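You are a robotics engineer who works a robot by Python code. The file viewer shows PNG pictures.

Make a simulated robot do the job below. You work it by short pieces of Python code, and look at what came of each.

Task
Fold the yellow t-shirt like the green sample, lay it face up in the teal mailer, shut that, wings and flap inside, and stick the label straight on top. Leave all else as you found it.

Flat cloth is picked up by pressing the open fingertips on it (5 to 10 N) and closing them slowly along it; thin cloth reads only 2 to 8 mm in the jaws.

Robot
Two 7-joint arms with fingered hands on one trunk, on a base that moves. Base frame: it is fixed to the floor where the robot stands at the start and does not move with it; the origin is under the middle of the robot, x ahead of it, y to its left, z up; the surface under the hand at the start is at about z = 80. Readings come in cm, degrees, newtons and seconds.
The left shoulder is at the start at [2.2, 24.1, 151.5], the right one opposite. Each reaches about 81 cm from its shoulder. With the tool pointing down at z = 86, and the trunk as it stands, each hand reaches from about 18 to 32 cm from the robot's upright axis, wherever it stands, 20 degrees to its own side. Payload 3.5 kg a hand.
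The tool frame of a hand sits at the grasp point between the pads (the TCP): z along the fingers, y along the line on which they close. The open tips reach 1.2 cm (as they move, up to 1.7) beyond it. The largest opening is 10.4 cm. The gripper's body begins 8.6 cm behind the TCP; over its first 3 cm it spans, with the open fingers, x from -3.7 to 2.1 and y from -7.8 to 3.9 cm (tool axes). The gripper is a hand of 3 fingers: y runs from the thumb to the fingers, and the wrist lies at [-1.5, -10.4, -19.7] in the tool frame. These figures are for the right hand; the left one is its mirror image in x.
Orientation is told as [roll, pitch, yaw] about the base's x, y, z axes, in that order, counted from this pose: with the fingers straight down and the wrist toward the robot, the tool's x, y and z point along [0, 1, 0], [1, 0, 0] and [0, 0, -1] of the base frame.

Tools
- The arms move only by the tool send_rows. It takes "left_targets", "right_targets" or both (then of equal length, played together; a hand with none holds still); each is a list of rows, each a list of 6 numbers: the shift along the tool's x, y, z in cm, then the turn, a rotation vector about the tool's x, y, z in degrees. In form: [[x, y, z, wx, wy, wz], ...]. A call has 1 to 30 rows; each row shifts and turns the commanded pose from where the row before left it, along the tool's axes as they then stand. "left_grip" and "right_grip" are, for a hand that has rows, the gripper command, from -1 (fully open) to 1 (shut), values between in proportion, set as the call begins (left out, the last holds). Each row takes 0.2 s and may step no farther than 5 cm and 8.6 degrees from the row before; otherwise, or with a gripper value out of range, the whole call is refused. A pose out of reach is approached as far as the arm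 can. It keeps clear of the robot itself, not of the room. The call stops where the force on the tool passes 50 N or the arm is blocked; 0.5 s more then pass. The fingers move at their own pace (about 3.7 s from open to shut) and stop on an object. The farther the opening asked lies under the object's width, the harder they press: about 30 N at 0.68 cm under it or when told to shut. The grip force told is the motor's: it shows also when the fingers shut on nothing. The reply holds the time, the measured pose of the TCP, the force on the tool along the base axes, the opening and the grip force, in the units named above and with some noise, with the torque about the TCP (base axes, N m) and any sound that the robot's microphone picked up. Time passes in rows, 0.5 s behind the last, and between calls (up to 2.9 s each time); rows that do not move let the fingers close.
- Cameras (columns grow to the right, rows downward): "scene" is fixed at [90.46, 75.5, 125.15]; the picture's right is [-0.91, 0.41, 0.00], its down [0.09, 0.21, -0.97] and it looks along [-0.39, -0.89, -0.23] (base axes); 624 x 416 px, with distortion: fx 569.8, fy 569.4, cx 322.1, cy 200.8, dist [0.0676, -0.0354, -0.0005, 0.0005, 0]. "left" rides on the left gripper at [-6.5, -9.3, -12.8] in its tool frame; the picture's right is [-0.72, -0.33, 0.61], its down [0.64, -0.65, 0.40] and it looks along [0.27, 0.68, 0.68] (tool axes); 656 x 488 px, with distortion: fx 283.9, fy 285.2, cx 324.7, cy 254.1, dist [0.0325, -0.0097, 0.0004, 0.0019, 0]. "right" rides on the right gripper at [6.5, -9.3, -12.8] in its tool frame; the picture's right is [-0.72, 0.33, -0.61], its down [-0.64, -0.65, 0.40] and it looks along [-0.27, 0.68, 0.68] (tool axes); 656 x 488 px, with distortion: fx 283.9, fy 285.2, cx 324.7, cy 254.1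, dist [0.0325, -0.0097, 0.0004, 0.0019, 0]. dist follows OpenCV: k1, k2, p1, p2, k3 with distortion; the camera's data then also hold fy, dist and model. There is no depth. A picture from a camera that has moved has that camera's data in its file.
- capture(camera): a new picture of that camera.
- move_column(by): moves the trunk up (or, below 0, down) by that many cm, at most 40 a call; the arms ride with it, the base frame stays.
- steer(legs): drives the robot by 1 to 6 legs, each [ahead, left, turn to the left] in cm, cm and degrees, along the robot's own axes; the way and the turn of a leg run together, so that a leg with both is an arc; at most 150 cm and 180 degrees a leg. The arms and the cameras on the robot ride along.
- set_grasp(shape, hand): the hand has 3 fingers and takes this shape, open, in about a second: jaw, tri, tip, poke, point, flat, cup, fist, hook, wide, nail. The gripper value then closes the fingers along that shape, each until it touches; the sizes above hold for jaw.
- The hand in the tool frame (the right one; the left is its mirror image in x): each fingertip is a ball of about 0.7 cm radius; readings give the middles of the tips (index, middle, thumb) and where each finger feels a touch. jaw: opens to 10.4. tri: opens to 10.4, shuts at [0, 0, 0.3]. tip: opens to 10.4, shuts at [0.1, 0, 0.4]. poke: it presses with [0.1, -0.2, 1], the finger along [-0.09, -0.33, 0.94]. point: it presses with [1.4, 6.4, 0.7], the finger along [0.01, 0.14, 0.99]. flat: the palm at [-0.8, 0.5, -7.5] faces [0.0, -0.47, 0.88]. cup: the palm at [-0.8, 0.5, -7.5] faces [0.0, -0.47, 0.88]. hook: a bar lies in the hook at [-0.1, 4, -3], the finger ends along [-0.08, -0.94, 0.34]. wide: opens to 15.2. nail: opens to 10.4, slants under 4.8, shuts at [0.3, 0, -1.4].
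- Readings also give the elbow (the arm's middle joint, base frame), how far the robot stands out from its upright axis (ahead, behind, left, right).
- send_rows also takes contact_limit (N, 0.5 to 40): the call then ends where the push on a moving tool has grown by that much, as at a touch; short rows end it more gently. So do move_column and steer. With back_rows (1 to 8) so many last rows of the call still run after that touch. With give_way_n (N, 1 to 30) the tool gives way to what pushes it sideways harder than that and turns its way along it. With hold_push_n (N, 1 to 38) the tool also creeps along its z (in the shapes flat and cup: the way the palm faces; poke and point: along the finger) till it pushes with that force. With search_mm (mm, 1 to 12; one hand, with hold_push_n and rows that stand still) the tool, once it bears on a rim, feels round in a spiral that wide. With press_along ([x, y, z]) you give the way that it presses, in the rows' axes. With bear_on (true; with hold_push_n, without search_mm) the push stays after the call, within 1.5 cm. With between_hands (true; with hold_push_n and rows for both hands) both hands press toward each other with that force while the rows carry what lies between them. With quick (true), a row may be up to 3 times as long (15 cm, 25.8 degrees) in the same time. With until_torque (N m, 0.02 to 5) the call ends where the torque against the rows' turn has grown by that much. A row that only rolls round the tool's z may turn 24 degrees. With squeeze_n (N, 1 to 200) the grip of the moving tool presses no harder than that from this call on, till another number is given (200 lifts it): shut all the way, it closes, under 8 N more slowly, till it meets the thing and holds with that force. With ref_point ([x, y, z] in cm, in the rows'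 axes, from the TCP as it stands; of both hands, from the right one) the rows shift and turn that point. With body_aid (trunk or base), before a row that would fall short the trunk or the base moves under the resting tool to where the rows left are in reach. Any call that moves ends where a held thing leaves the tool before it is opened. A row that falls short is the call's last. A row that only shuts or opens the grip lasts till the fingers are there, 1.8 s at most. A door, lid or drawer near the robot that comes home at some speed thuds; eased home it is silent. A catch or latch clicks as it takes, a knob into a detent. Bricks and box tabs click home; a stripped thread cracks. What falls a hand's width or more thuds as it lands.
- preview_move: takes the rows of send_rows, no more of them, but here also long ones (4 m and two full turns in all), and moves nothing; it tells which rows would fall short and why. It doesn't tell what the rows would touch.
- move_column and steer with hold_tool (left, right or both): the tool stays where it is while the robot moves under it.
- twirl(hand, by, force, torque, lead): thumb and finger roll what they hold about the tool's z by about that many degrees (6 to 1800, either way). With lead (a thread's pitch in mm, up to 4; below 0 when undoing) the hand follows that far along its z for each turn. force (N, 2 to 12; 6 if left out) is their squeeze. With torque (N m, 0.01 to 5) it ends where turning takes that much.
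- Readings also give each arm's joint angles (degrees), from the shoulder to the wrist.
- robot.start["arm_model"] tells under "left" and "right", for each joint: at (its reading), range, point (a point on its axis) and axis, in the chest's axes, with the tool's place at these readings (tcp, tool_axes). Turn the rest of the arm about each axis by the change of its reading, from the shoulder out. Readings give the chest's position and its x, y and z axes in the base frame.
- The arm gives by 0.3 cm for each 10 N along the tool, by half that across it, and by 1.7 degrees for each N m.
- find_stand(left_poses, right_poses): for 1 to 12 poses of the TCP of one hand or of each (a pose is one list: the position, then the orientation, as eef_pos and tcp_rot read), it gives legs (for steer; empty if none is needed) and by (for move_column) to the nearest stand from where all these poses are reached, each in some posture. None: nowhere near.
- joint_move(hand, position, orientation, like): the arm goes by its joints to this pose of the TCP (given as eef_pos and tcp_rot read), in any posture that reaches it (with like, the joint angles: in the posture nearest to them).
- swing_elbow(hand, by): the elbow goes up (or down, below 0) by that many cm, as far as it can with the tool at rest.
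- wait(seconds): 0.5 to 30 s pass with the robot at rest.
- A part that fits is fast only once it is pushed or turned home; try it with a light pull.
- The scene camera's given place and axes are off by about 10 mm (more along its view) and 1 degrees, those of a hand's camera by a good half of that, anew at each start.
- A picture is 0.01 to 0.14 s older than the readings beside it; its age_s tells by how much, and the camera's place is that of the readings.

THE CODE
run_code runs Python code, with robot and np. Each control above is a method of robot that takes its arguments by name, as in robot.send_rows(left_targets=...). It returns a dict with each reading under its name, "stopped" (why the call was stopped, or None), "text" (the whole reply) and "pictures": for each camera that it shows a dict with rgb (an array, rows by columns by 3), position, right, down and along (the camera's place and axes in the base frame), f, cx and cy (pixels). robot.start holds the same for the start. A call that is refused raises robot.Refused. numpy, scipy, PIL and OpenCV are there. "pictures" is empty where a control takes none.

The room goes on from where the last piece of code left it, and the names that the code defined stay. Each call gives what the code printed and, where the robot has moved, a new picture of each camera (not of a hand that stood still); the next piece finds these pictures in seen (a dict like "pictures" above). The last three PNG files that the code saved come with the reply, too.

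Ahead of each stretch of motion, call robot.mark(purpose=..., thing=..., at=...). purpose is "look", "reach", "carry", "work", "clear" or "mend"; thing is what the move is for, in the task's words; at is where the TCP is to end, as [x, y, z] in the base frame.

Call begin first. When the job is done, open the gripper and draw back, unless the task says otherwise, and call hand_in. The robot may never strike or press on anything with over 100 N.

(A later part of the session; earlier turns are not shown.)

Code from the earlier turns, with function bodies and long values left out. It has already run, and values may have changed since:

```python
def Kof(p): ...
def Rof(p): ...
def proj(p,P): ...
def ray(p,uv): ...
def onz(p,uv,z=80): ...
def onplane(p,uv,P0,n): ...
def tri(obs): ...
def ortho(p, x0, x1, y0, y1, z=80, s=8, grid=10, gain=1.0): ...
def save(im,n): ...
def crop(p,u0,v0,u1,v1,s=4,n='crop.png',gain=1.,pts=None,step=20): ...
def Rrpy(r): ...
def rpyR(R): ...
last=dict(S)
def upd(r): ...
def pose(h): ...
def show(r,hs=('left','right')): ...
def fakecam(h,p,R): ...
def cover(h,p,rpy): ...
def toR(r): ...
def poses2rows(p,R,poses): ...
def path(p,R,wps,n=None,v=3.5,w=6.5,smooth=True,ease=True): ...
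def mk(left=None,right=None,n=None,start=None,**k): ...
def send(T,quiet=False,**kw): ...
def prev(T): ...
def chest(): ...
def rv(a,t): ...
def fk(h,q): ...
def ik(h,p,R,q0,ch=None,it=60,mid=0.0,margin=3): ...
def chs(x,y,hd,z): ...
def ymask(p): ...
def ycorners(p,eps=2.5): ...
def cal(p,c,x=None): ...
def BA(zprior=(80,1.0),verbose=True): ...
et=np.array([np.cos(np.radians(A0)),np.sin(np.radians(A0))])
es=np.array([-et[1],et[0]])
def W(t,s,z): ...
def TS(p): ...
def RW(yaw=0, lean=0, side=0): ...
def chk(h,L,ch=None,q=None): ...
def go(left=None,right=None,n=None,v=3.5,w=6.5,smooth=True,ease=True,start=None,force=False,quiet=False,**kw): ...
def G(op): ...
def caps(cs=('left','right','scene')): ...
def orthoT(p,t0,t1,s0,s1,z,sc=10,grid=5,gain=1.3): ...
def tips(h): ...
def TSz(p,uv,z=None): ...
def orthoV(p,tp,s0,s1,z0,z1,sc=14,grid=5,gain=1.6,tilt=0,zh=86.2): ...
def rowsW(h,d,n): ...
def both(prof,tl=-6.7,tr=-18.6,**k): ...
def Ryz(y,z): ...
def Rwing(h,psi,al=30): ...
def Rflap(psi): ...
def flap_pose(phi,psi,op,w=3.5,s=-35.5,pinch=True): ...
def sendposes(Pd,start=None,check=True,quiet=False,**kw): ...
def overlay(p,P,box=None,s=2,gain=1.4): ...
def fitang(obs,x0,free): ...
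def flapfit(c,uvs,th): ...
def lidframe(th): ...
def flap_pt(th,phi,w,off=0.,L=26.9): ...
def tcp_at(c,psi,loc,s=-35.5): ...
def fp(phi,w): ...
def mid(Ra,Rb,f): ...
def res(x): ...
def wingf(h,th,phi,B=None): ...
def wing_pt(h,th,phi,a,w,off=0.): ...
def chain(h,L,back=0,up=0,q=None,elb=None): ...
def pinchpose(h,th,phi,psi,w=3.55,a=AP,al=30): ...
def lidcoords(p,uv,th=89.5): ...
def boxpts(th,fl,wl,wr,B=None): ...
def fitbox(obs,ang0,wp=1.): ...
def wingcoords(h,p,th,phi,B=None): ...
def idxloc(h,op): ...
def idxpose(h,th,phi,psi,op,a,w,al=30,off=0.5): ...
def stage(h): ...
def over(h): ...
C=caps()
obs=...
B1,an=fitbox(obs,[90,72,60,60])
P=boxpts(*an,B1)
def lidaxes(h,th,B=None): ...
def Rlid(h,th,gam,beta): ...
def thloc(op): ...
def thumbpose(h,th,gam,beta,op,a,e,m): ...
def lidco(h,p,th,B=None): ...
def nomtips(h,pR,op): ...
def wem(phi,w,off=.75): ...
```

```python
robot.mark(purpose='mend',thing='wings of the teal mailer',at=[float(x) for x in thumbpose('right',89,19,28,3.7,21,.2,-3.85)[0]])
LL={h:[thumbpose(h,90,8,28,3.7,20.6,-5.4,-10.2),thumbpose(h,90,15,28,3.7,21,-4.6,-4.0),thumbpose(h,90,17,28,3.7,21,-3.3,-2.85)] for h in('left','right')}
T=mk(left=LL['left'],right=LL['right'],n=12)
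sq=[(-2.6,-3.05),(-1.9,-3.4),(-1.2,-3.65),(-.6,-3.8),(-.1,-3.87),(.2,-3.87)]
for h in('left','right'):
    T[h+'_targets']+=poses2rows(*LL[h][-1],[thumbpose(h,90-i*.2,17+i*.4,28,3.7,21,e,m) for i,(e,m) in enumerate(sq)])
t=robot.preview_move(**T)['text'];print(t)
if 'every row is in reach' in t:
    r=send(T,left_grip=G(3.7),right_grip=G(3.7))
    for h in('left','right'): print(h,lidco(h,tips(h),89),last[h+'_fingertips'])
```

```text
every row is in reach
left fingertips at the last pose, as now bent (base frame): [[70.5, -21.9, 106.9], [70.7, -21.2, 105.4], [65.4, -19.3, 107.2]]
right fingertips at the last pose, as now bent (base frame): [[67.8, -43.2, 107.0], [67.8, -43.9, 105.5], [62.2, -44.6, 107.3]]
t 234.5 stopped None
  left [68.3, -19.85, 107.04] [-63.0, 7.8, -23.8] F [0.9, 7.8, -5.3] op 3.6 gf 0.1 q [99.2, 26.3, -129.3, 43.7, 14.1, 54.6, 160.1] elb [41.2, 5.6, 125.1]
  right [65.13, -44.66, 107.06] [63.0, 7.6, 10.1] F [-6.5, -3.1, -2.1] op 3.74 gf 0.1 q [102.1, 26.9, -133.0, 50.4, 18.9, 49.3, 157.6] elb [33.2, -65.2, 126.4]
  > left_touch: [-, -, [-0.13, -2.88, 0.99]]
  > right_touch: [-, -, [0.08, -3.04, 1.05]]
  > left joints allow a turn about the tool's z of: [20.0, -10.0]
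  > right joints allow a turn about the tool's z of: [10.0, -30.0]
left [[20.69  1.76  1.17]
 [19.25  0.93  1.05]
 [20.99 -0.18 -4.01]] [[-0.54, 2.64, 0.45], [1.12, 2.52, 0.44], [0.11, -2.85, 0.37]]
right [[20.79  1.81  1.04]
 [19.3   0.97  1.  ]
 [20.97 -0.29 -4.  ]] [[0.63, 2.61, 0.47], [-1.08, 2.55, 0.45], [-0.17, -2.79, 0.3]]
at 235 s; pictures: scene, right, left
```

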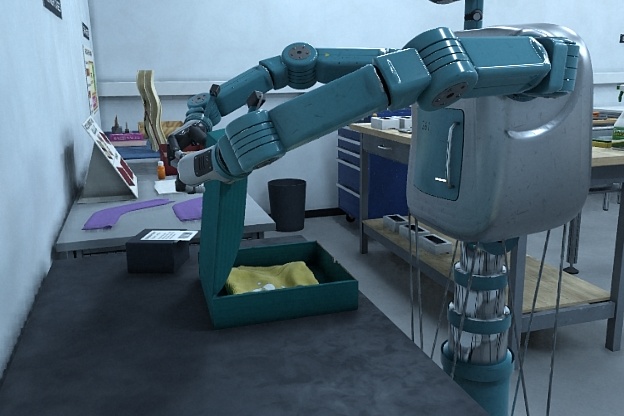

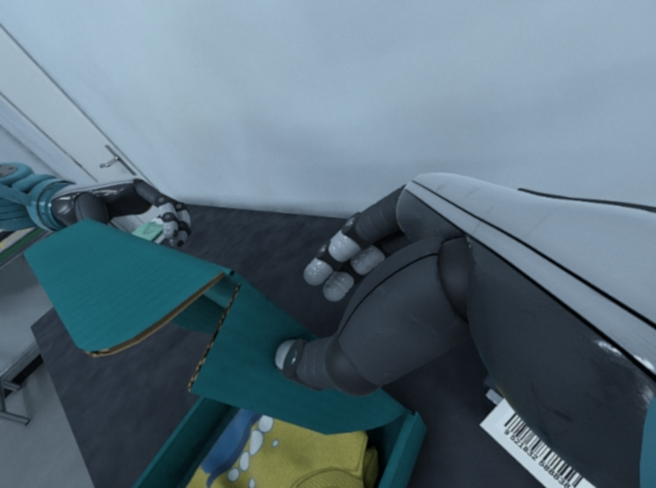

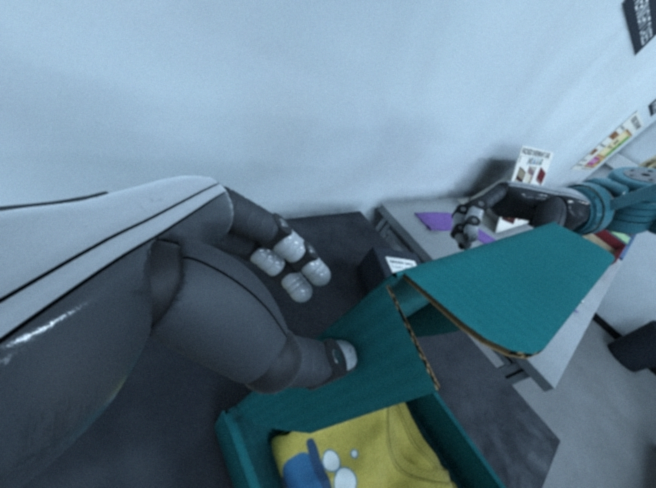

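```python
C=caps()
crop(C['left'],200,210,630,488,2,'a.png',1.8);crop(C['right'],10,210,440,488,2,'b.png',1.8);crop(C['scene'],170,110,380,340,4,'c.png',1.6);
```

```text
at 236 s; pictures: a.png, b.png, c.png
```

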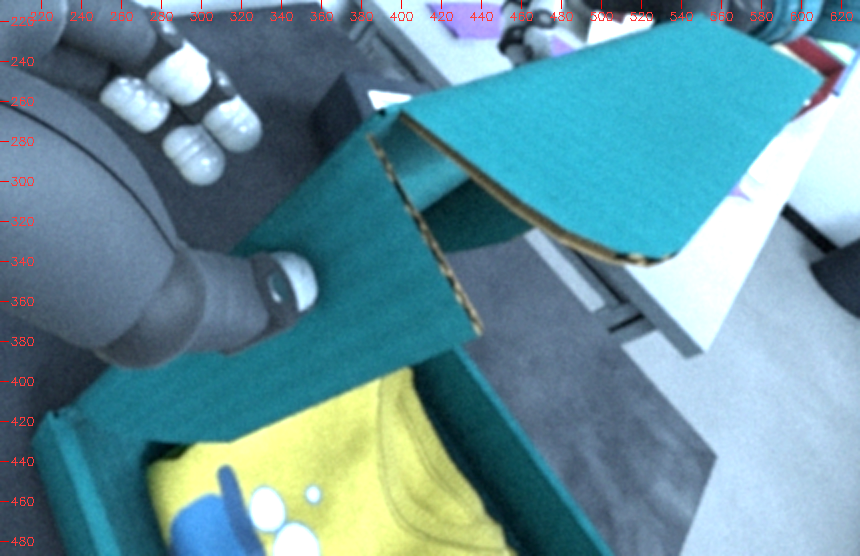

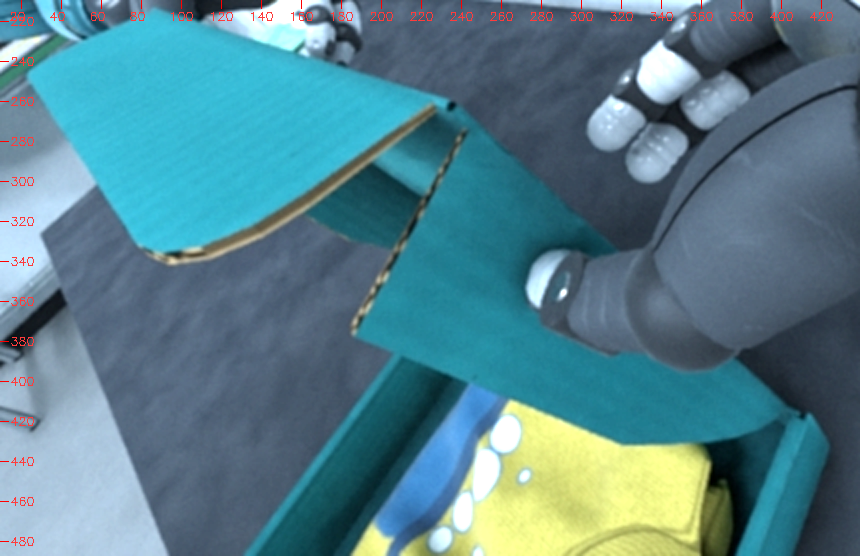

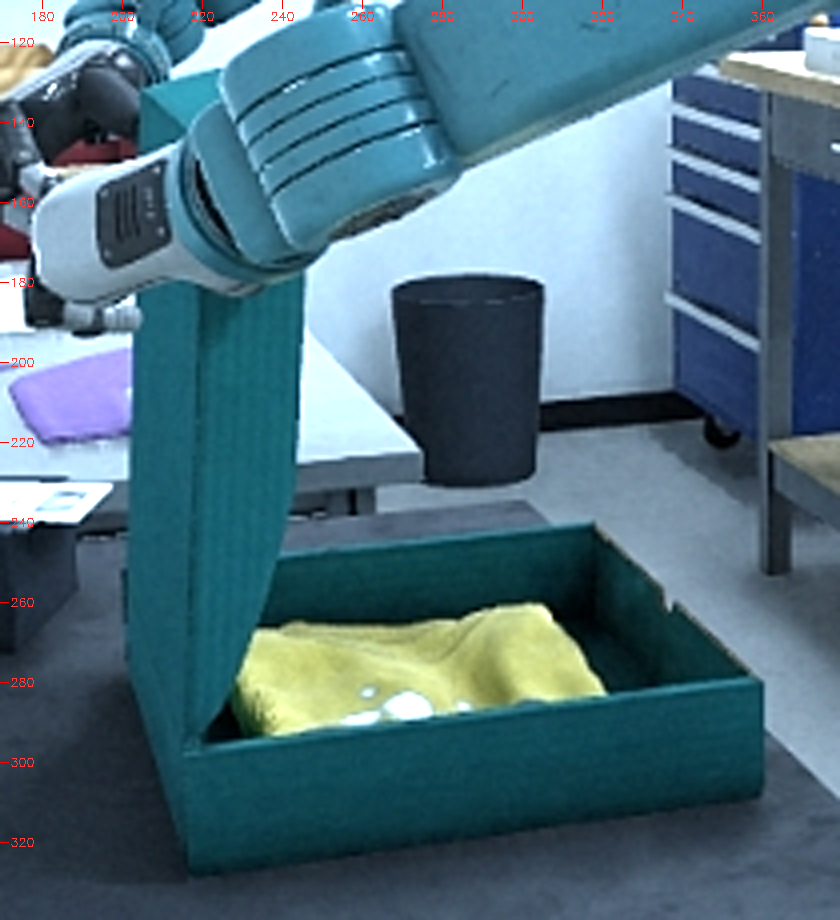

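```python
obs=[(C['left'],'wl',4,(439,376)),(C['left'],'wl',5,(385,278)),(C['left'],'lid',1,(391,265)),(C['left'],'wl',3,(314,429.5)),(C['left'],'lid',0,(235,415)),
     (C['right'],'wr',4,(186.5,376)),(C['right'],'wr',5,(241.5,275)),(C['right'],'lid',2,(235,261.5)),(C['right'],'wr',3,(322,431)),(C['right'],'lid',3,(404,417)),
     (C['scene'],'rim',1,(360,279.5)),(C['scene'],'rim',2,(318,240.5)),(C['scene'],'rim',0,(216,297)),(C['scene'],'lid',2,(204.5,132.5)),(C['scene'],'wl',3,(243,232))]
B1,an=fitbox(obs,[85,72,92,92])
for h,i in(('left',2),('right',3)): print(h,wingcoords(h,tips(h),an[0],an[i],B1).tolist(),lidco(h,tips(h),an[0],B1).tolist())
P=boxpts(*an,B1)
save(overlay(C['left'],P,(200,210,630,488),2),'a.png');save(overlay(C['right'],P,(10,210,440,488),2),'b.png')
```

```text
t,s,yaw [ -0.75 -30.02  -0.63] th,fl,wl,wr [ 84.9  72.  107.4 107. ] res [ 3.2  1.4 -2.6 -3.8  0.9  0.4  2.6  0.8  1.8 -4.5 -2.4  1.4  3.3 -2.9
 -0.4  1.4 -3.5  1.5 -2.6 -4.4  0.1  1.6 -1.2 -0.1  0.3  4.1 -0.4  0.7
  1.1  0.9]
left [[20.5, -2.53, -2.77], [19.07, -2.58, -1.92], [21.16, 1.77, 0.64]] [[20.5, 1.88, 3.25], [19.07, 1.06, 3.04], [21.16, -0.08, -1.88]]
right [[20.62, -2.4, -2.49], [19.14, -2.5, -1.65], [21.16, 1.8, 0.96]] [[20.62, 1.68, 3.02], [19.14, 0.84, 2.87], [21.16, -0.4, -2.0]]
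at 236 s; pictures: a.png, b.png
```

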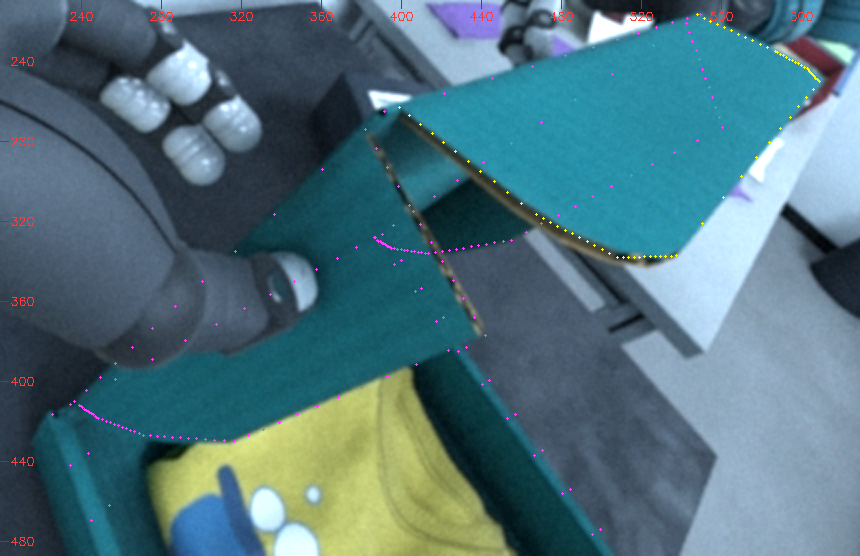

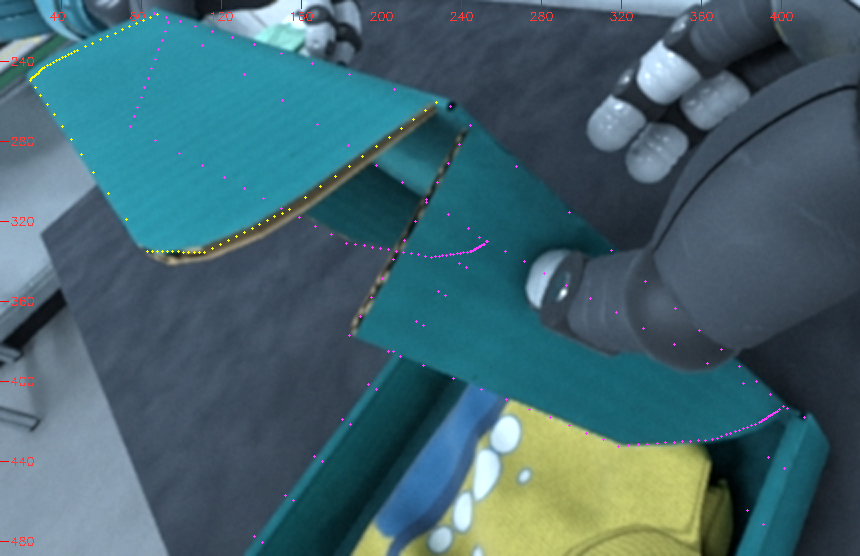

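```python
BX=dict(t=-0.75,s=-30.05,z=86.25,yaw=-0.7)
def arcpose(h,th,e=-0.25,a=20.85,op=3.7,m=-3.85):
    f=(90-th)/70;return thumbpose(h,th,19+15*f,28+17*f,op,a,e,m+.3*f)
ths=[89,87,84,80.5,77,73.5,70,66.5,63,59.5,56,52.5,49,46.5,45]
robot.mark(purpose='work',thing='lid of the teal mailer',at=[float(x) for x in arcpose('right',45)[0]])
for h in('left','right'): print(TS(arcpose(h,90)[0]).round(2),TS(pose(h)[0]).round(2))
r=sendposes({h:[arcpose(h,t) for t in ths] for h in('left','right')})
for h in('left','right'): print(h,lidco(h,tips(h),45).tolist())
```

```text
[ -1.89 -17.41 106.84] [ -1.55 -17.63 107.04]
[ -2.2  -42.66 106.84] [ -2.03 -42.64 107.06]
t 239.7 stopped None
  left [54.07, -18.3, 99.74] [-36.9, -24.1, -31.1] F [0.0, 4.6, -2.3] op 3.78 gf 0.1 q [79.8, 61.4, -101.7, 107.2, 2.2, 6.0, 105.9] elb [30.8, 20.6, 120.0]
  right [51.21, -42.53, 99.83] [36.9, -24.0, 17.0] F [-3.9, -3.5, 1.7] op 3.67 gf 0.1 q [78.0, 59.8, -99.7, 109.8, 3.1, 0.1, 105.1] elb [20.6, -76.8, 119.4]
  > left_touch: [-, -, [-0.24, -2.24, 0.64]]
  > right_touch: [-, -, [0.32, -2.36, 0.62]]
  > left joints allow a turn about the tool's z of: [360.0, -200.0]
  > right joints allow a turn about the tool's z of: [200.0, -360.0]
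left [[19.72, 2.27, 0.84], [18.47, 1.17, 0.74], [20.97, -0.21, -3.71]]
right [[19.79, 2.39, 0.92], [18.49, 1.28, 0.88], [21.02, -0.13, -3.66]]
at 240 s; pictures: scene, right, left
```

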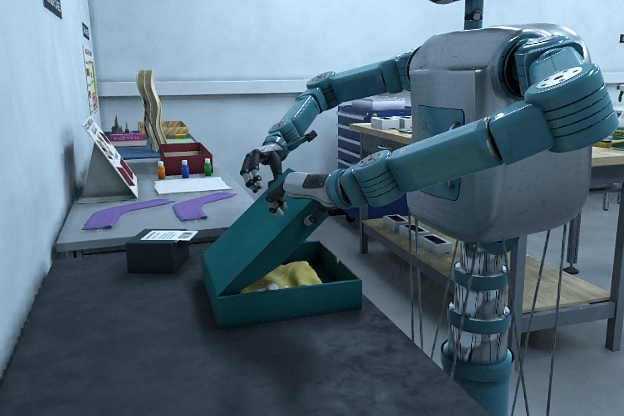

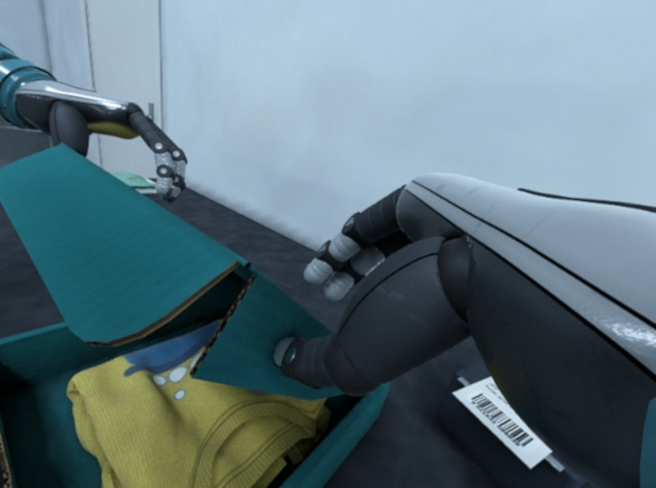

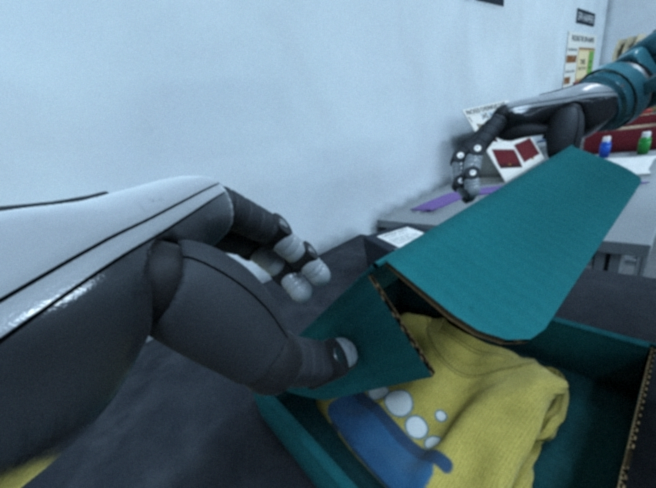

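```python
C=caps()
crop(C['left'],230,130,656,488,2,'a.png',1.8);crop(C['right'],0,130,426,488,2,'b.png',1.8);crop(C['scene'],190,150,390,340,4,'c.png',1.6);
```

```text
at 240 s; pictures: a.png, b.png, c.png
```

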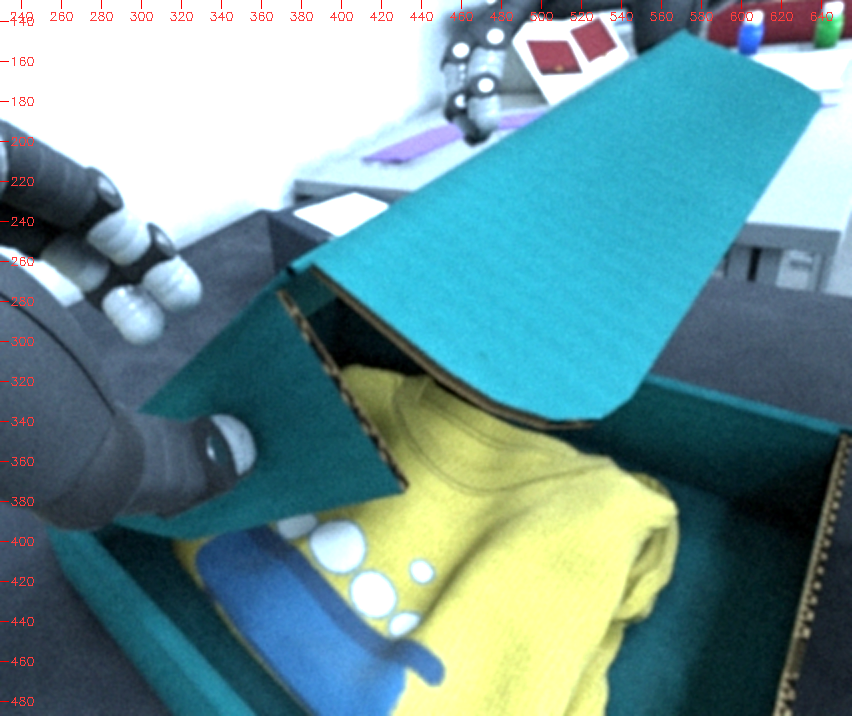

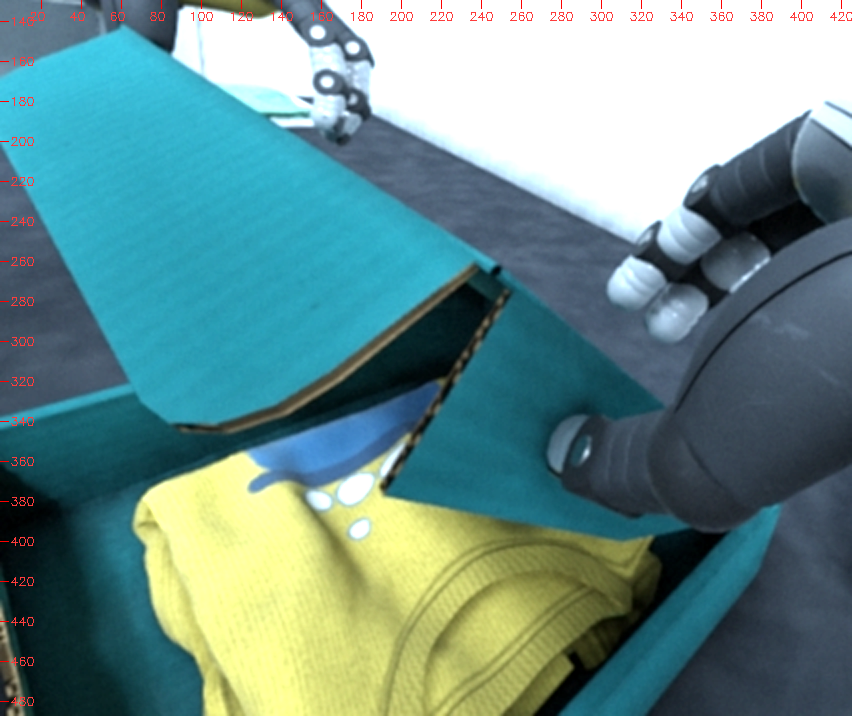

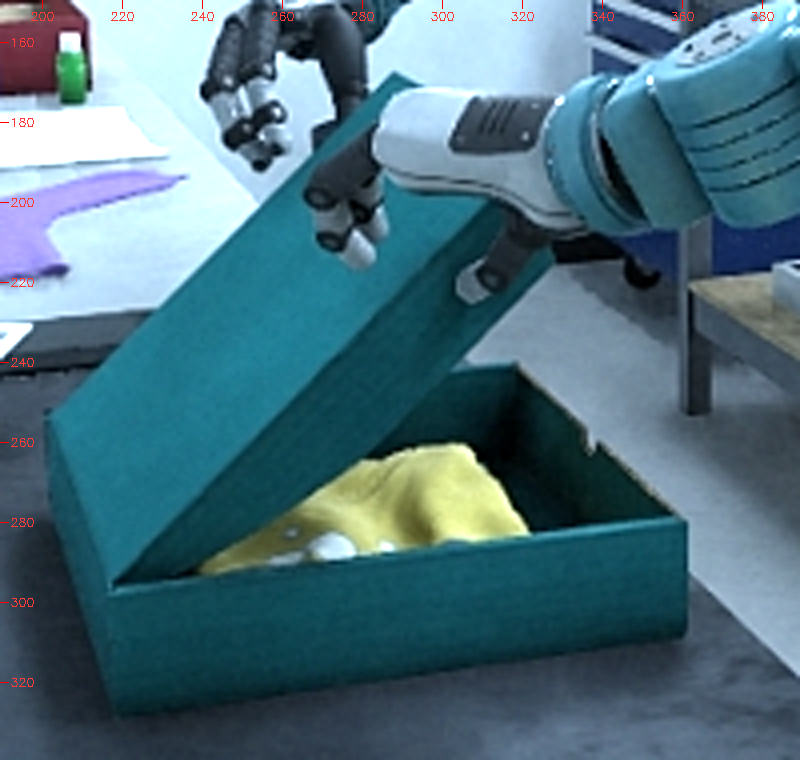

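```python
obs=[(C['left'],'wl',4,(432,374)),(C['left'],'wl',5,(370,275)),(C['left'],'lid',1,(375,263)),(C['left'],'wl',3,(327,398)),(C['left'],'lid',2,(571,146)),(C['left'],'rimin',2,(651,346)),
     (C['right'],'wr',4,(191,375)),(C['right'],'wr',5,(253,275)),(C['right'],'lid',2,(248,263)),(C['right'],'wr',3,(310,399)),(C['right'],'lid',1,(61,144)),
     (C['scene'],'rim',1,(361.3,279.3)),(C['scene'],'rim',2,(319,240.5)),(C['scene'],'rim',0,(217.5,296.5)),(C['scene'],'lid',2,(288,168)),(C['scene'],'lid',3,(203,252))]
B1,an=fitbox(obs,[42,72,102,102])
for h,i in(('left',2),('right',3)): print(h,wingcoords(h,tips(h),an[0],an[i],B1).tolist(),lidco(h,tips(h),an[0],B1).tolist())
P=boxpts(*an,B1)
save(overlay(C['left'],P,(230,130,656,488),2),'a.png');save(overlay(C['right'],P,(0,130,426,488),2),'b.png')
```

```text
t,s,yaw [ -1.18 -29.99  -0.68] th,fl,wl,wr [ 42.1  72.  101.1 103.5] res [ 1.5 -0.1 -3.3 -3.6  0.1  0.6 -1.1  0.6 -0.5 -0.2 -2.1  0.3 -3.7  1.4
  4.2 -0.4 -0.5  3.7 -2.4  1.5  0.9  0.4  1.8  1.7  0.5 -0.4  2.1  4.5
 -0.7  0.2 -0.3  3.3]
left [[19.32, -1.64, -2.68], [18.08, -1.7, -1.58], [20.81, 2.28, 0.62]] [[19.32, 2.32, 2.13], [18.08, 1.22, 1.97], [20.81, -0.16, -2.36]]
right [[19.39, -1.6, -2.8], [18.1, -1.75, -1.68], [20.86, 2.2, 0.71]] [[19.39, 2.34, 2.21], [18.1, 1.23, 2.1], [20.86, -0.17, -2.3]]
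at 240 s; pictures: a.png, b.png
```

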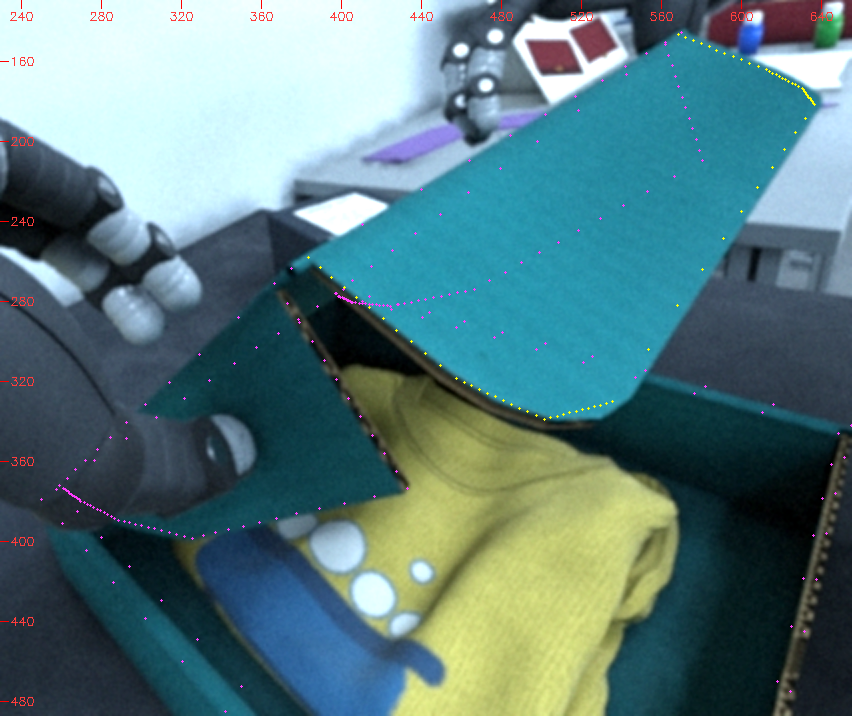

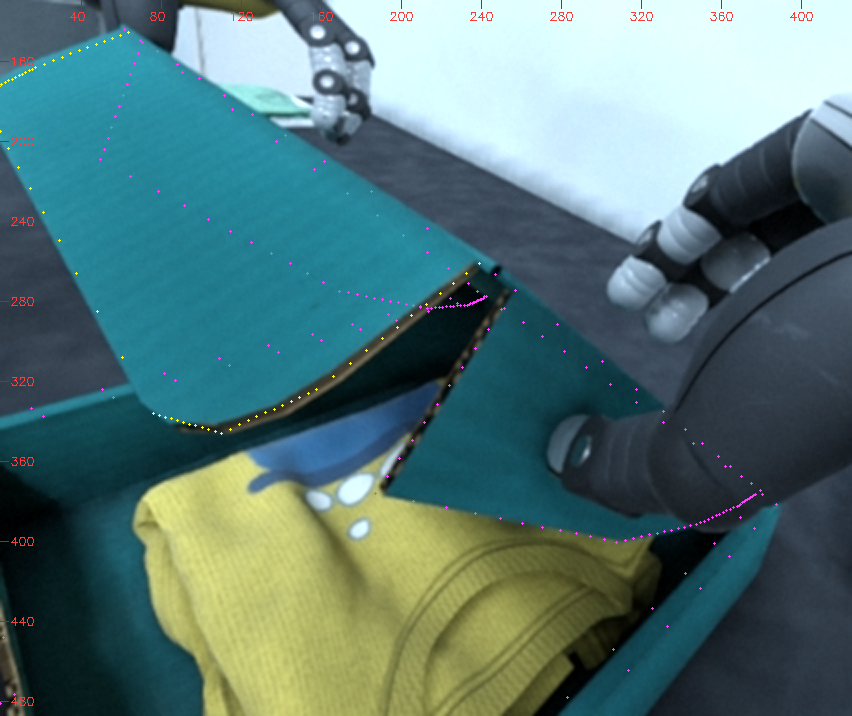

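```python
BX=dict(t=-1.2,s=-30.0,z=86.25,yaw=-0.68)
g0=19+15*45/70;b0=28+17*45/70
def arc2(h,th):
    f=(42.1-th)/(42.1-15.3);return thumbpose(h,th,g0+(43-g0)*f,b0+(45-b0)*f,3.7,20.85,-0.17,-2.33-.2*f)
for h in('left','right'): print(TS(arc2(h,42.1)[0]).round(2),TS(pose(h)[0]).round(2))
ths=[41,39,36,33,30,27,24,21,18.5,16.5,15.3]
robot.mark(purpose='work',thing='lid of the teal mailer',at=[float(x) for x in arc2('right',15.3)[0]])
r=sendposes({h:[arc2(h,t) for t in ths] for h in('left','right')})
for h in('left','right'): print(h,lidco(h,tips(h),15.3).tolist())
```

```text
[-16.   -17.55  99.89] [-15.87 -17.63  99.74]
[-16.29 -42.1   99.89] [-16.1  -42.02  99.83]
t 242.3 stopped None
  left [49.72, -18.05, 90.89] [-13.4, -35.1, -43.0] F [0.8, 4.6, -1.8] op 3.78 gf 0.0 q [31.2, 58.5, -62.6, 112.2, -17.2, -3.5, 79.9] elb [23.7, 20.6, 109.5]
  right [46.86, -41.74, 90.98] [13.2, -35.2, 29.6] F [-2.2, -5.3, 1.8] op 3.57 gf 0.1 q [33.9, 56.7, -66.8, 113.9, -24.9, -8.8, 87.3] elb [14.1, -75.2, 109.2]
  > left_touch: [-, -, [-0.42, -2.31, 0.51]]
  > right_touch: [-, -, [0.46, -2.3, 0.6]]
  > left joints allow a turn about the tool's z of: [270.0, -130.0]
  > right joints allow a turn about the tool's z of: [130.0, -270.0]
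left [[18.58, 2.83, 1.04], [17.47, 1.6, 0.95], [20.79, -0.17, -2.66]]
right [[18.68, 2.89, 1.09], [17.51, 1.64, 1.06], [20.9, -0.26, -2.66]]
at 242 s; pictures: scene, right, left
```

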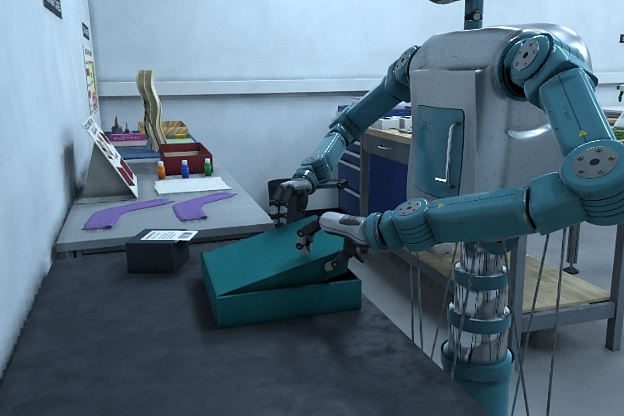

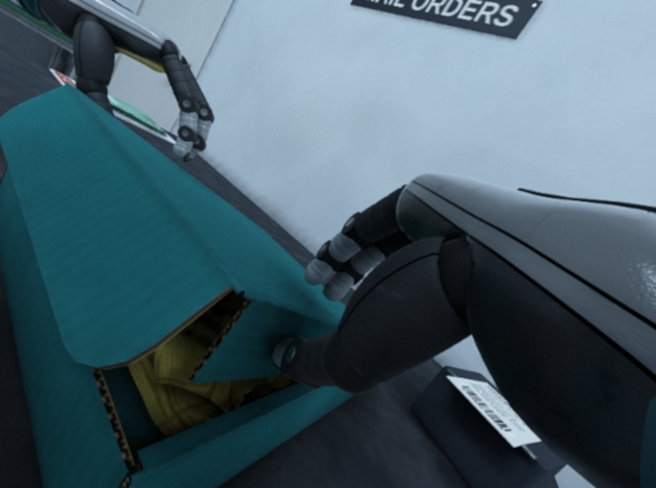

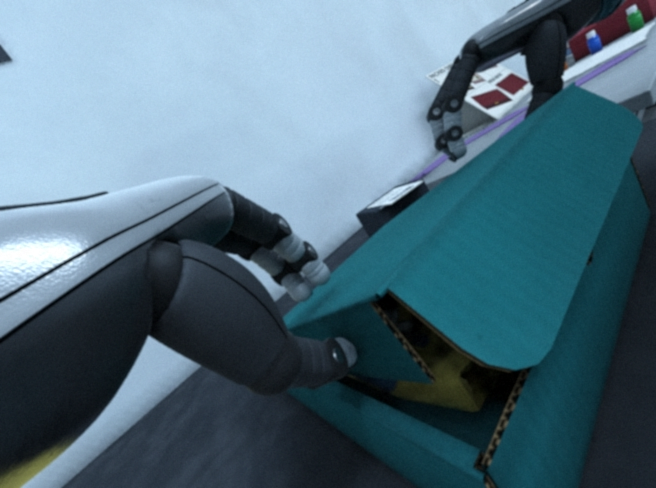

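```python
C=caps()
crop(C['left'],270,70,656,488,2,'a.png',2.2);crop(C['right'],0,70,386,488,2,'b.png',2.2);crop(C['scene'],190,190,390,340,5,'c.png',1.6);
```

```text
at 242 s; pictures: a.png, b.png, c.png
```

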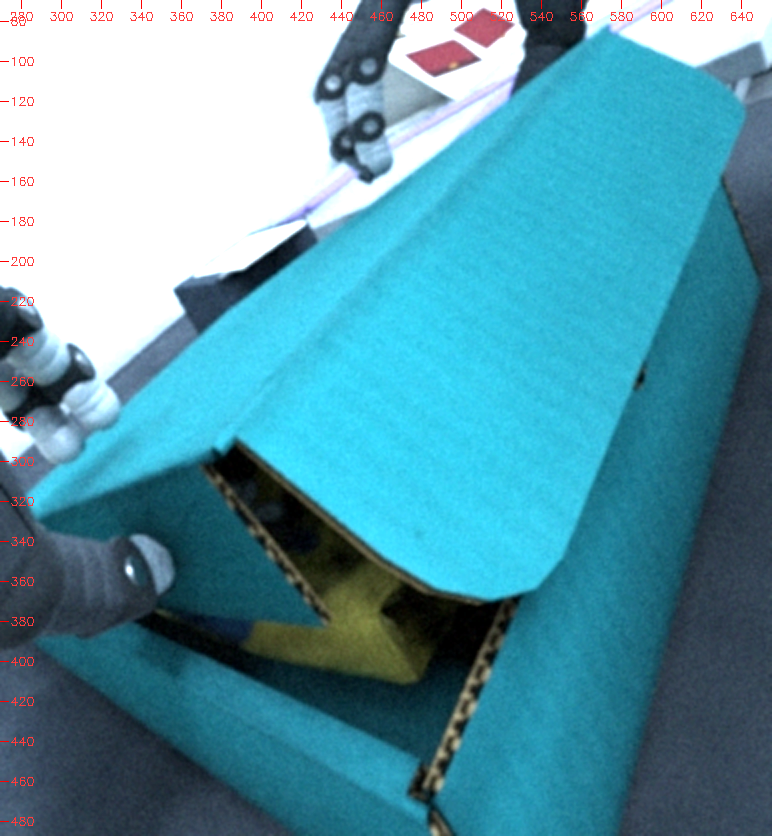

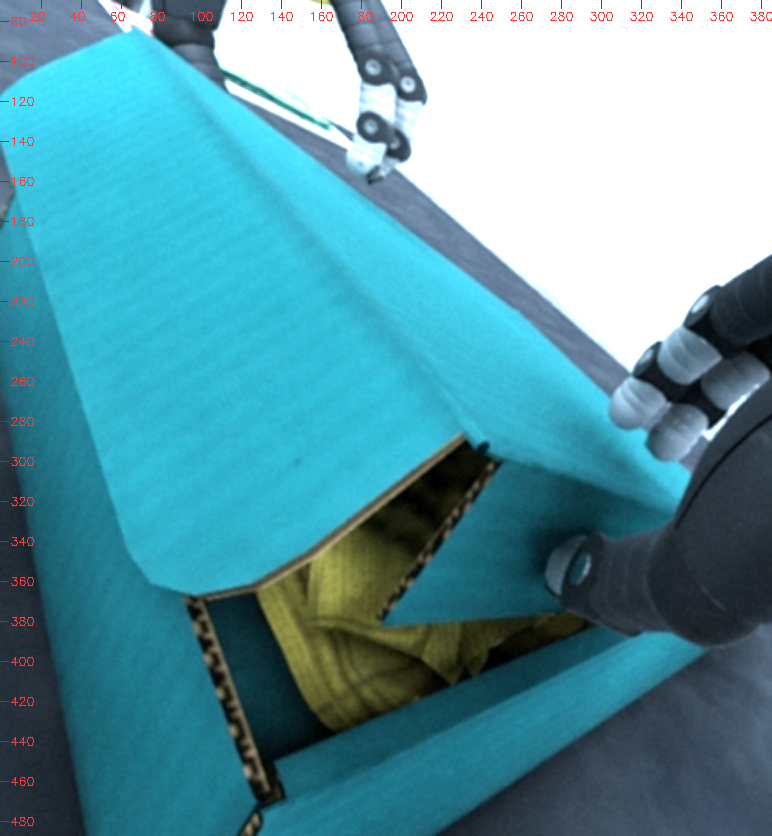

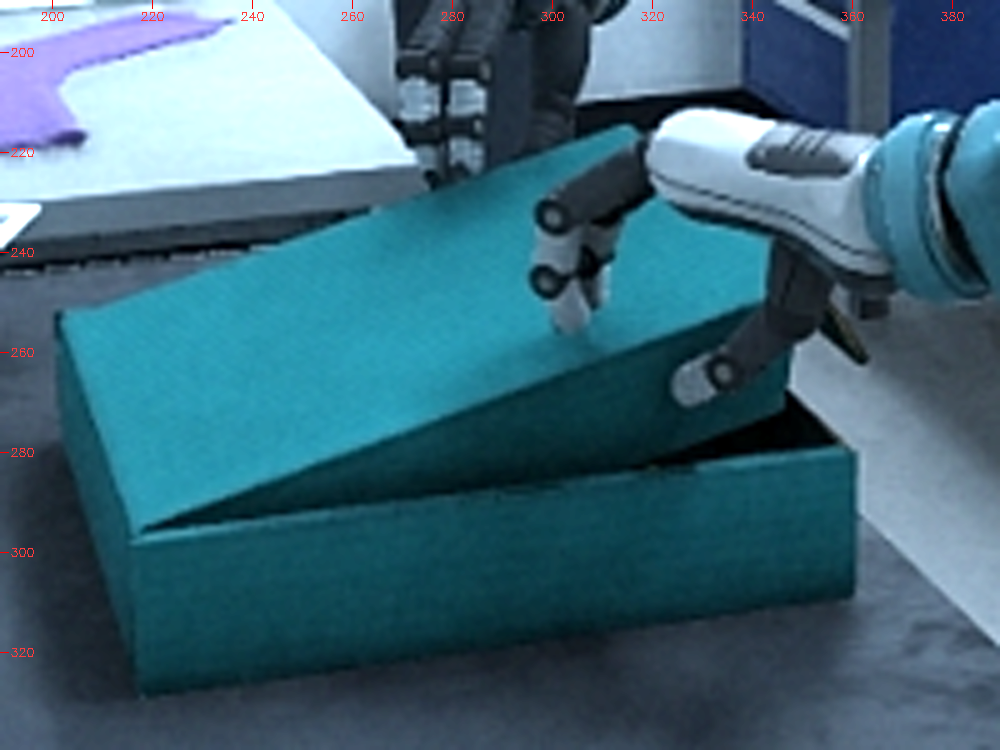

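```python
obs=[(C['left'],'wl',4,(433,381)),(C['left'],'wl',5,(372,302)),(C['left'],'lid',1,(378,295)),(C['left'],'lid',2,(573,86)),(C['left'],'rimin',1,(481,453)),
     (C['right'],'wr',4,(189,380)),(C['right'],'wr',5,(248,300)),(C['right'],'lid',2,(242,292)),(C['right'],'lid',1,(66,85)),(C['right'],'rimin',2,(132,452)),
     (C['scene'],'rim',1,(361,279.3)),(C['scene'],'rim',0,(216.5,297)),(C['scene'],'lid',2,(316,215)),(C['scene'],'lid',3,(203,252)),(C['scene'],'wl',4,(346,270.5)),
     (C['left'],'flap',1,(481,360)),(C['right'],'flap',6,(137,357))]
B1,an=fitbox(obs,[15,72,102,102])
for h,i in(('left',2),('right',3)): print(h,wingcoords(h,tips(h),an[0],an[i],B1).tolist(),lidco(h,tips(h),an[0],B1).tolist())
P=boxpts(*an,B1)
save(overlay(C['left'],P,(270,70,656,488),2),'a.png');save(overlay(C['right'],P,(0,70,386,488),2),'b.png');save(overlay(C['scene'],P,(190,190,390,340),5),'c.png')
```

```text
t,s,yaw [ -1.13 -29.86  -0.57] th,fl,wl,wr [ 13.8  65.2 101.6 102. ] res [ 3.5  0.2 -2.8  0.6  1.   4.3 -2.4  1.1  5.8 -6.  -3.5  1.   2.8  1.7
 -2.8  6.1 -0.6  0.1 -4.1 -4.5  2.4  2.   4.   4.1 -3.   1.3 -0.9  3.7
  0.1  4.2 -6.4 -5.9  0.4 -3.7]
left [[18.59, -0.9, -3.18], [17.48, -1.04, -1.95], [20.9, 2.06, 0.5]] [[18.59, 2.94, 1.52], [17.48, 1.7, 1.41], [20.9, -0.07, -2.11]]
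right [[18.74, -0.95, -3.05], [17.56, -1.15, -1.82], [21.06, 2.0, 0.79]] [[18.74, 2.79, 1.57], [17.56, 1.54, 1.5], [21.06, -0.36, -2.12]]
at 242 s; pictures: a.png, b.png, c.png
```

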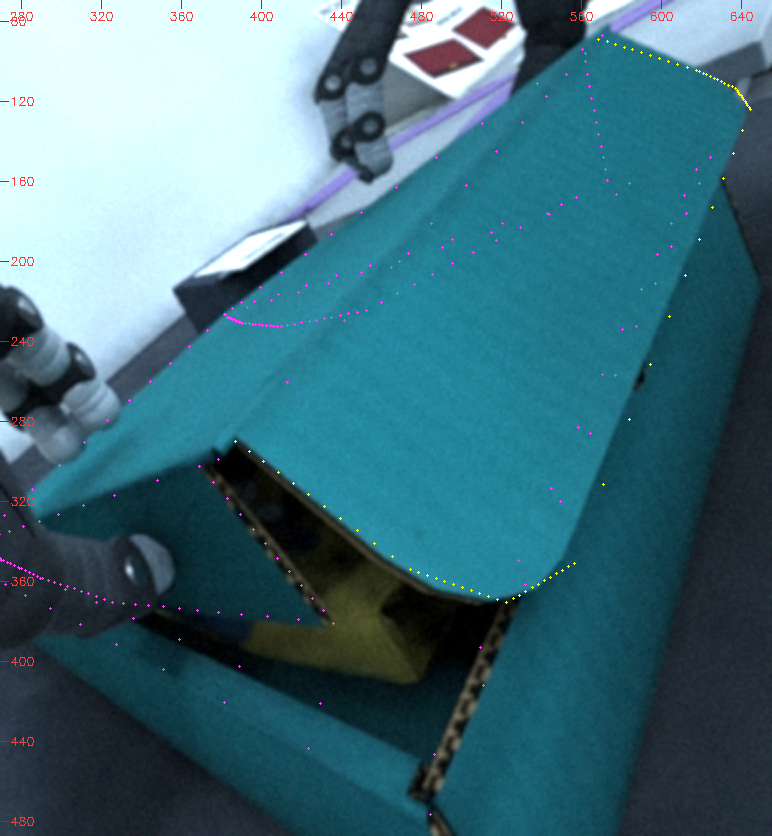

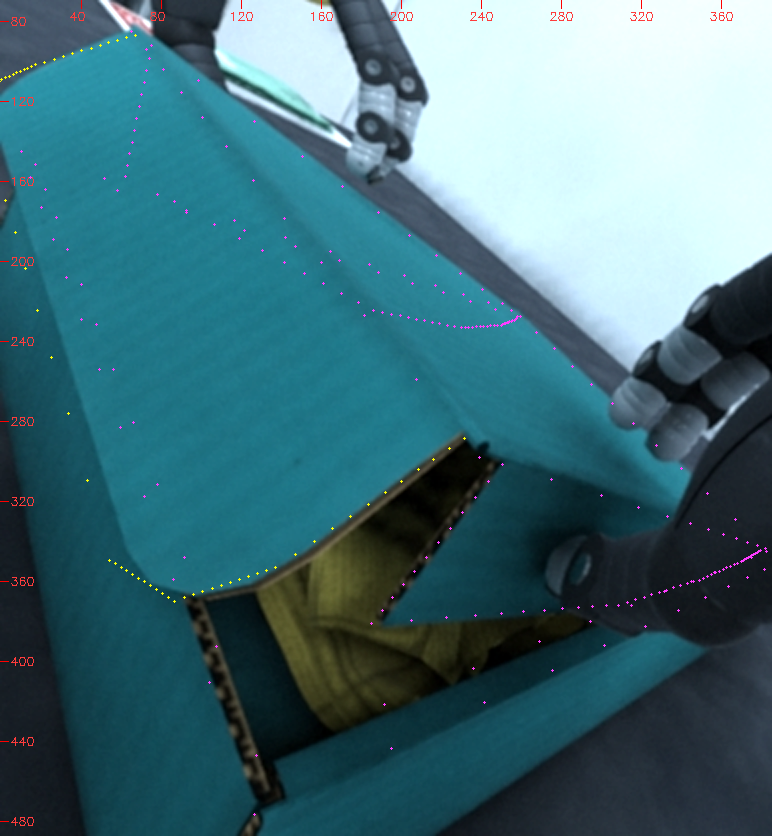

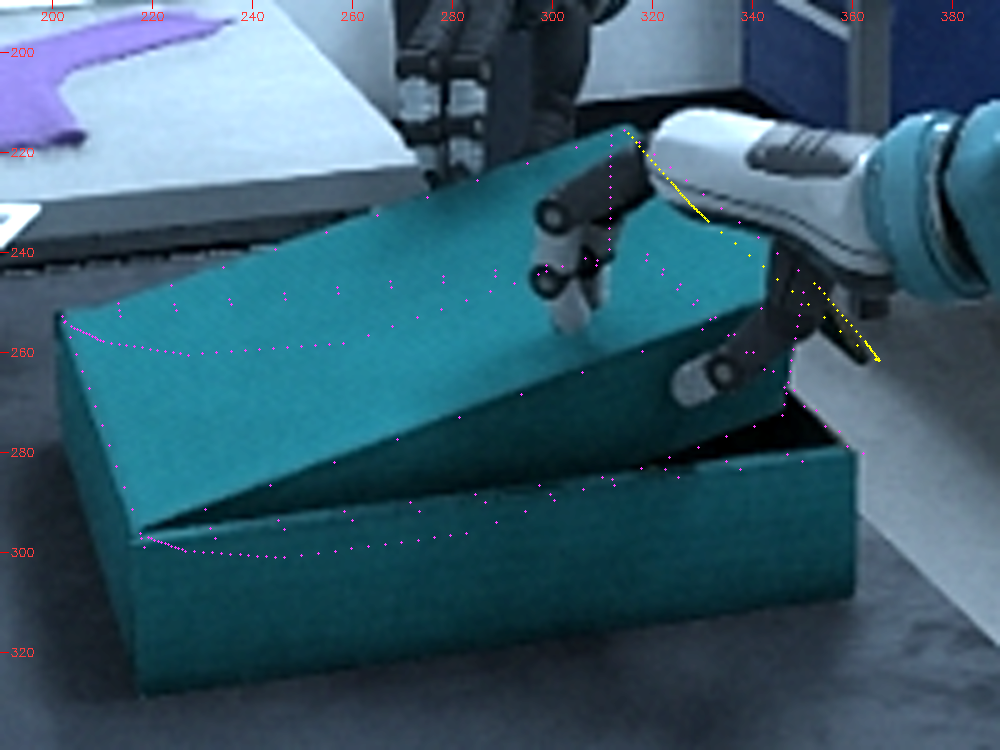

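```python
BX=dict(t=-1.15,s=-29.9,z=86.25,yaw=-0.6);TH=14
def anchor(dz):
    o,A,E,M=lidaxes('left',TH);R=Rlid('left',0,70,62)
    return W(*(o+A*1.2+E*12.5+M*.3+np.array([0,0,.7+dz])))-R@thloc(3.7),R
Ll=[thumbpose('left',TH,43,45,3.7,20.9,-1.3,-1.9),thumbpose('left',TH,50,47,3.7,19.5,-1.7,1.5),thumbpose('left',TH,62,53,3.7,13,3,4.0),anchor(3.6),anchor(1.0)]
Ll[3]=(Ll[3][0]-np.r_[et*2.2-es*1.8,0],Ll[3][1])
Lr=[thumbpose('right',TH,43,45,3.8,21.2,-1.35,-2.05),thumbpose('right',TH,43,46,4.3,25.5,-1.6,-2.2),thumbpose('right',TH,43,49,4.3,29.0,-0.8,-2.45),thumbpose('right',TH,43,52,4.3,29.5,2.0,-2.55),thumbpose('right',TH,43,53,4.3,29.1,3.8,-2.55)]
# same timing for the release on both sides, then each on its own way
def two(h,L,n):
    p,R=pose(h);first=[(p+(L[0][0]-p)*f,R) for f in(.45,1.)]
    return first+path(*first[-1],L[1:],n=n)
Pl=two('left',Ll,13);Pr=two('right',Lr,13)
for (pl,pr) in zip(Pl,Pr):
    print(lidco('left',nomtips('left',pl,3.7),TH)[[1,2]].round(1).tolist(),lidco('right',nomtips('right',pr,4.3),TH)[[1,2]].round(1).tolist())
T={'left_targets':poses2rows(*pose('left'),Pl),'right_targets':poses2rows(*pose('right'),Pr)}
print(robot.preview_move(**T)['text'])
chain('left',[('anchor',anchor(0))]);chain('right',[('flap',Lr[-1]),('low',thumbpose('right',8,43,53,4.3,26.5,3.8,-3))])
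```

```text
[[17.5, 1.2, 1.6], [20.9, -0.6, -2.1]] [[17.5, 1.2, 1.8], [21.2, -0.9, -2.3]]
[[17.5, 0.5, 1.8], [21.0, -1.3, -1.9]] [[17.7, 0.6, 1.9], [21.4, -1.5, -2.2]]
[[16.9, 0.4, 3.4], [20.4, -1.5, -0.0]] [[18.4, 0.5, 1.9], [22.1, -1.5, -2.2]]
[[15.9, 0.3, 4.7], [19.6, -1.7, 1.4]] [[19.2, 0.5, 1.9], [22.9, -1.6, -2.2]]
[[14.4, 0.5, 5.1], [18.2, -1.4, 2.1]] [[20.2, 0.4, 2.0], [23.8, -1.6, -2.2]]
[[12.5, 1.7, 5.6], [16.5, -0.2, 2.8]] [[21.2, 0.4, 2.0], [24.8, -1.6, -2.2]]
[[10.4, 3.4, 6.0], [14.6, 1.5, 3.4]] [[22.2, 0.4, 1.9], [25.8, -1.6, -2.2]]
[[8.4, 5.1, 6.4], [12.8, 3.2, 4.0]] [[23.5, 0.5, 1.9], [27.2, -1.5, -2.3]]
[[6.5, 6.6, 6.8], [10.9, 4.8, 4.4]] [[24.7, 0.7, 1.8], [28.4, -1.2, -2.4]]
[[4.7, 8.2, 7.0], [9.0, 6.6, 4.4]] [[25.3, 1.1, 1.7], [29.0, -0.8, -2.4]]
[[2.9, 9.8, 7.0], [7.2, 8.3, 4.4]] [[25.4, 1.9, 1.7], [29.2, 0.2, -2.5]]
[[1.2, 11.2, 6.9], [5.6, 9.8, 4.2]] [[25.6, 3.0, 1.6], [29.4, 1.3, -2.5]]
[[-0.2, 12.3, 6.6], [4.1, 10.9, 3.8]] [[25.7, 3.9, 1.6], [29.5, 2.3, -2.6]]
[[-1.5, 13.2, 5.8], [2.8, 11.8, 3.0]] [[25.5, 4.7, 1.6], [29.4, 3.1, -2.6]]
[[-2.7, 13.8, 4.8], [1.6, 12.5, 2.0]] [[25.2, 5.4, 1.6], [29.1, 3.8, -2.6]]
every row is in reach
left fingertips at the last pose, as now bent (base frame): [[69.9, -35.2, 90.4], [70.8, -33.8, 90.3], [66.3, -31.9, 88.7]]
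right fingertips at the last pose, as now bent (base frame): [[41.5, -35.1, 93.9], [42.3, -36.6, 93.6], [37.8, -37.3, 90.8]]
   anchor   [ -0.2 -30.6  88.7] [ 57.  11. -65.  64.  24. -33.  32.] 0.0 elb [-35.  -3. 107.] wr [-14. -21. 104.]
   flap     [-28.2 -37.6  92.7] [  7.  48. -50. 133. -19. -31.  60.] 0.0 elb [-57. -76. 103.] wr [-43. -52. 102.]
   low      [-26.2 -37.7  89.1] [ -2.  39. -41. 122. -26. -17.  55.] 0.0 elb [-60. -72. 100.] wr [-42. -52.  97.]
at 242 s; pictures: scene
```

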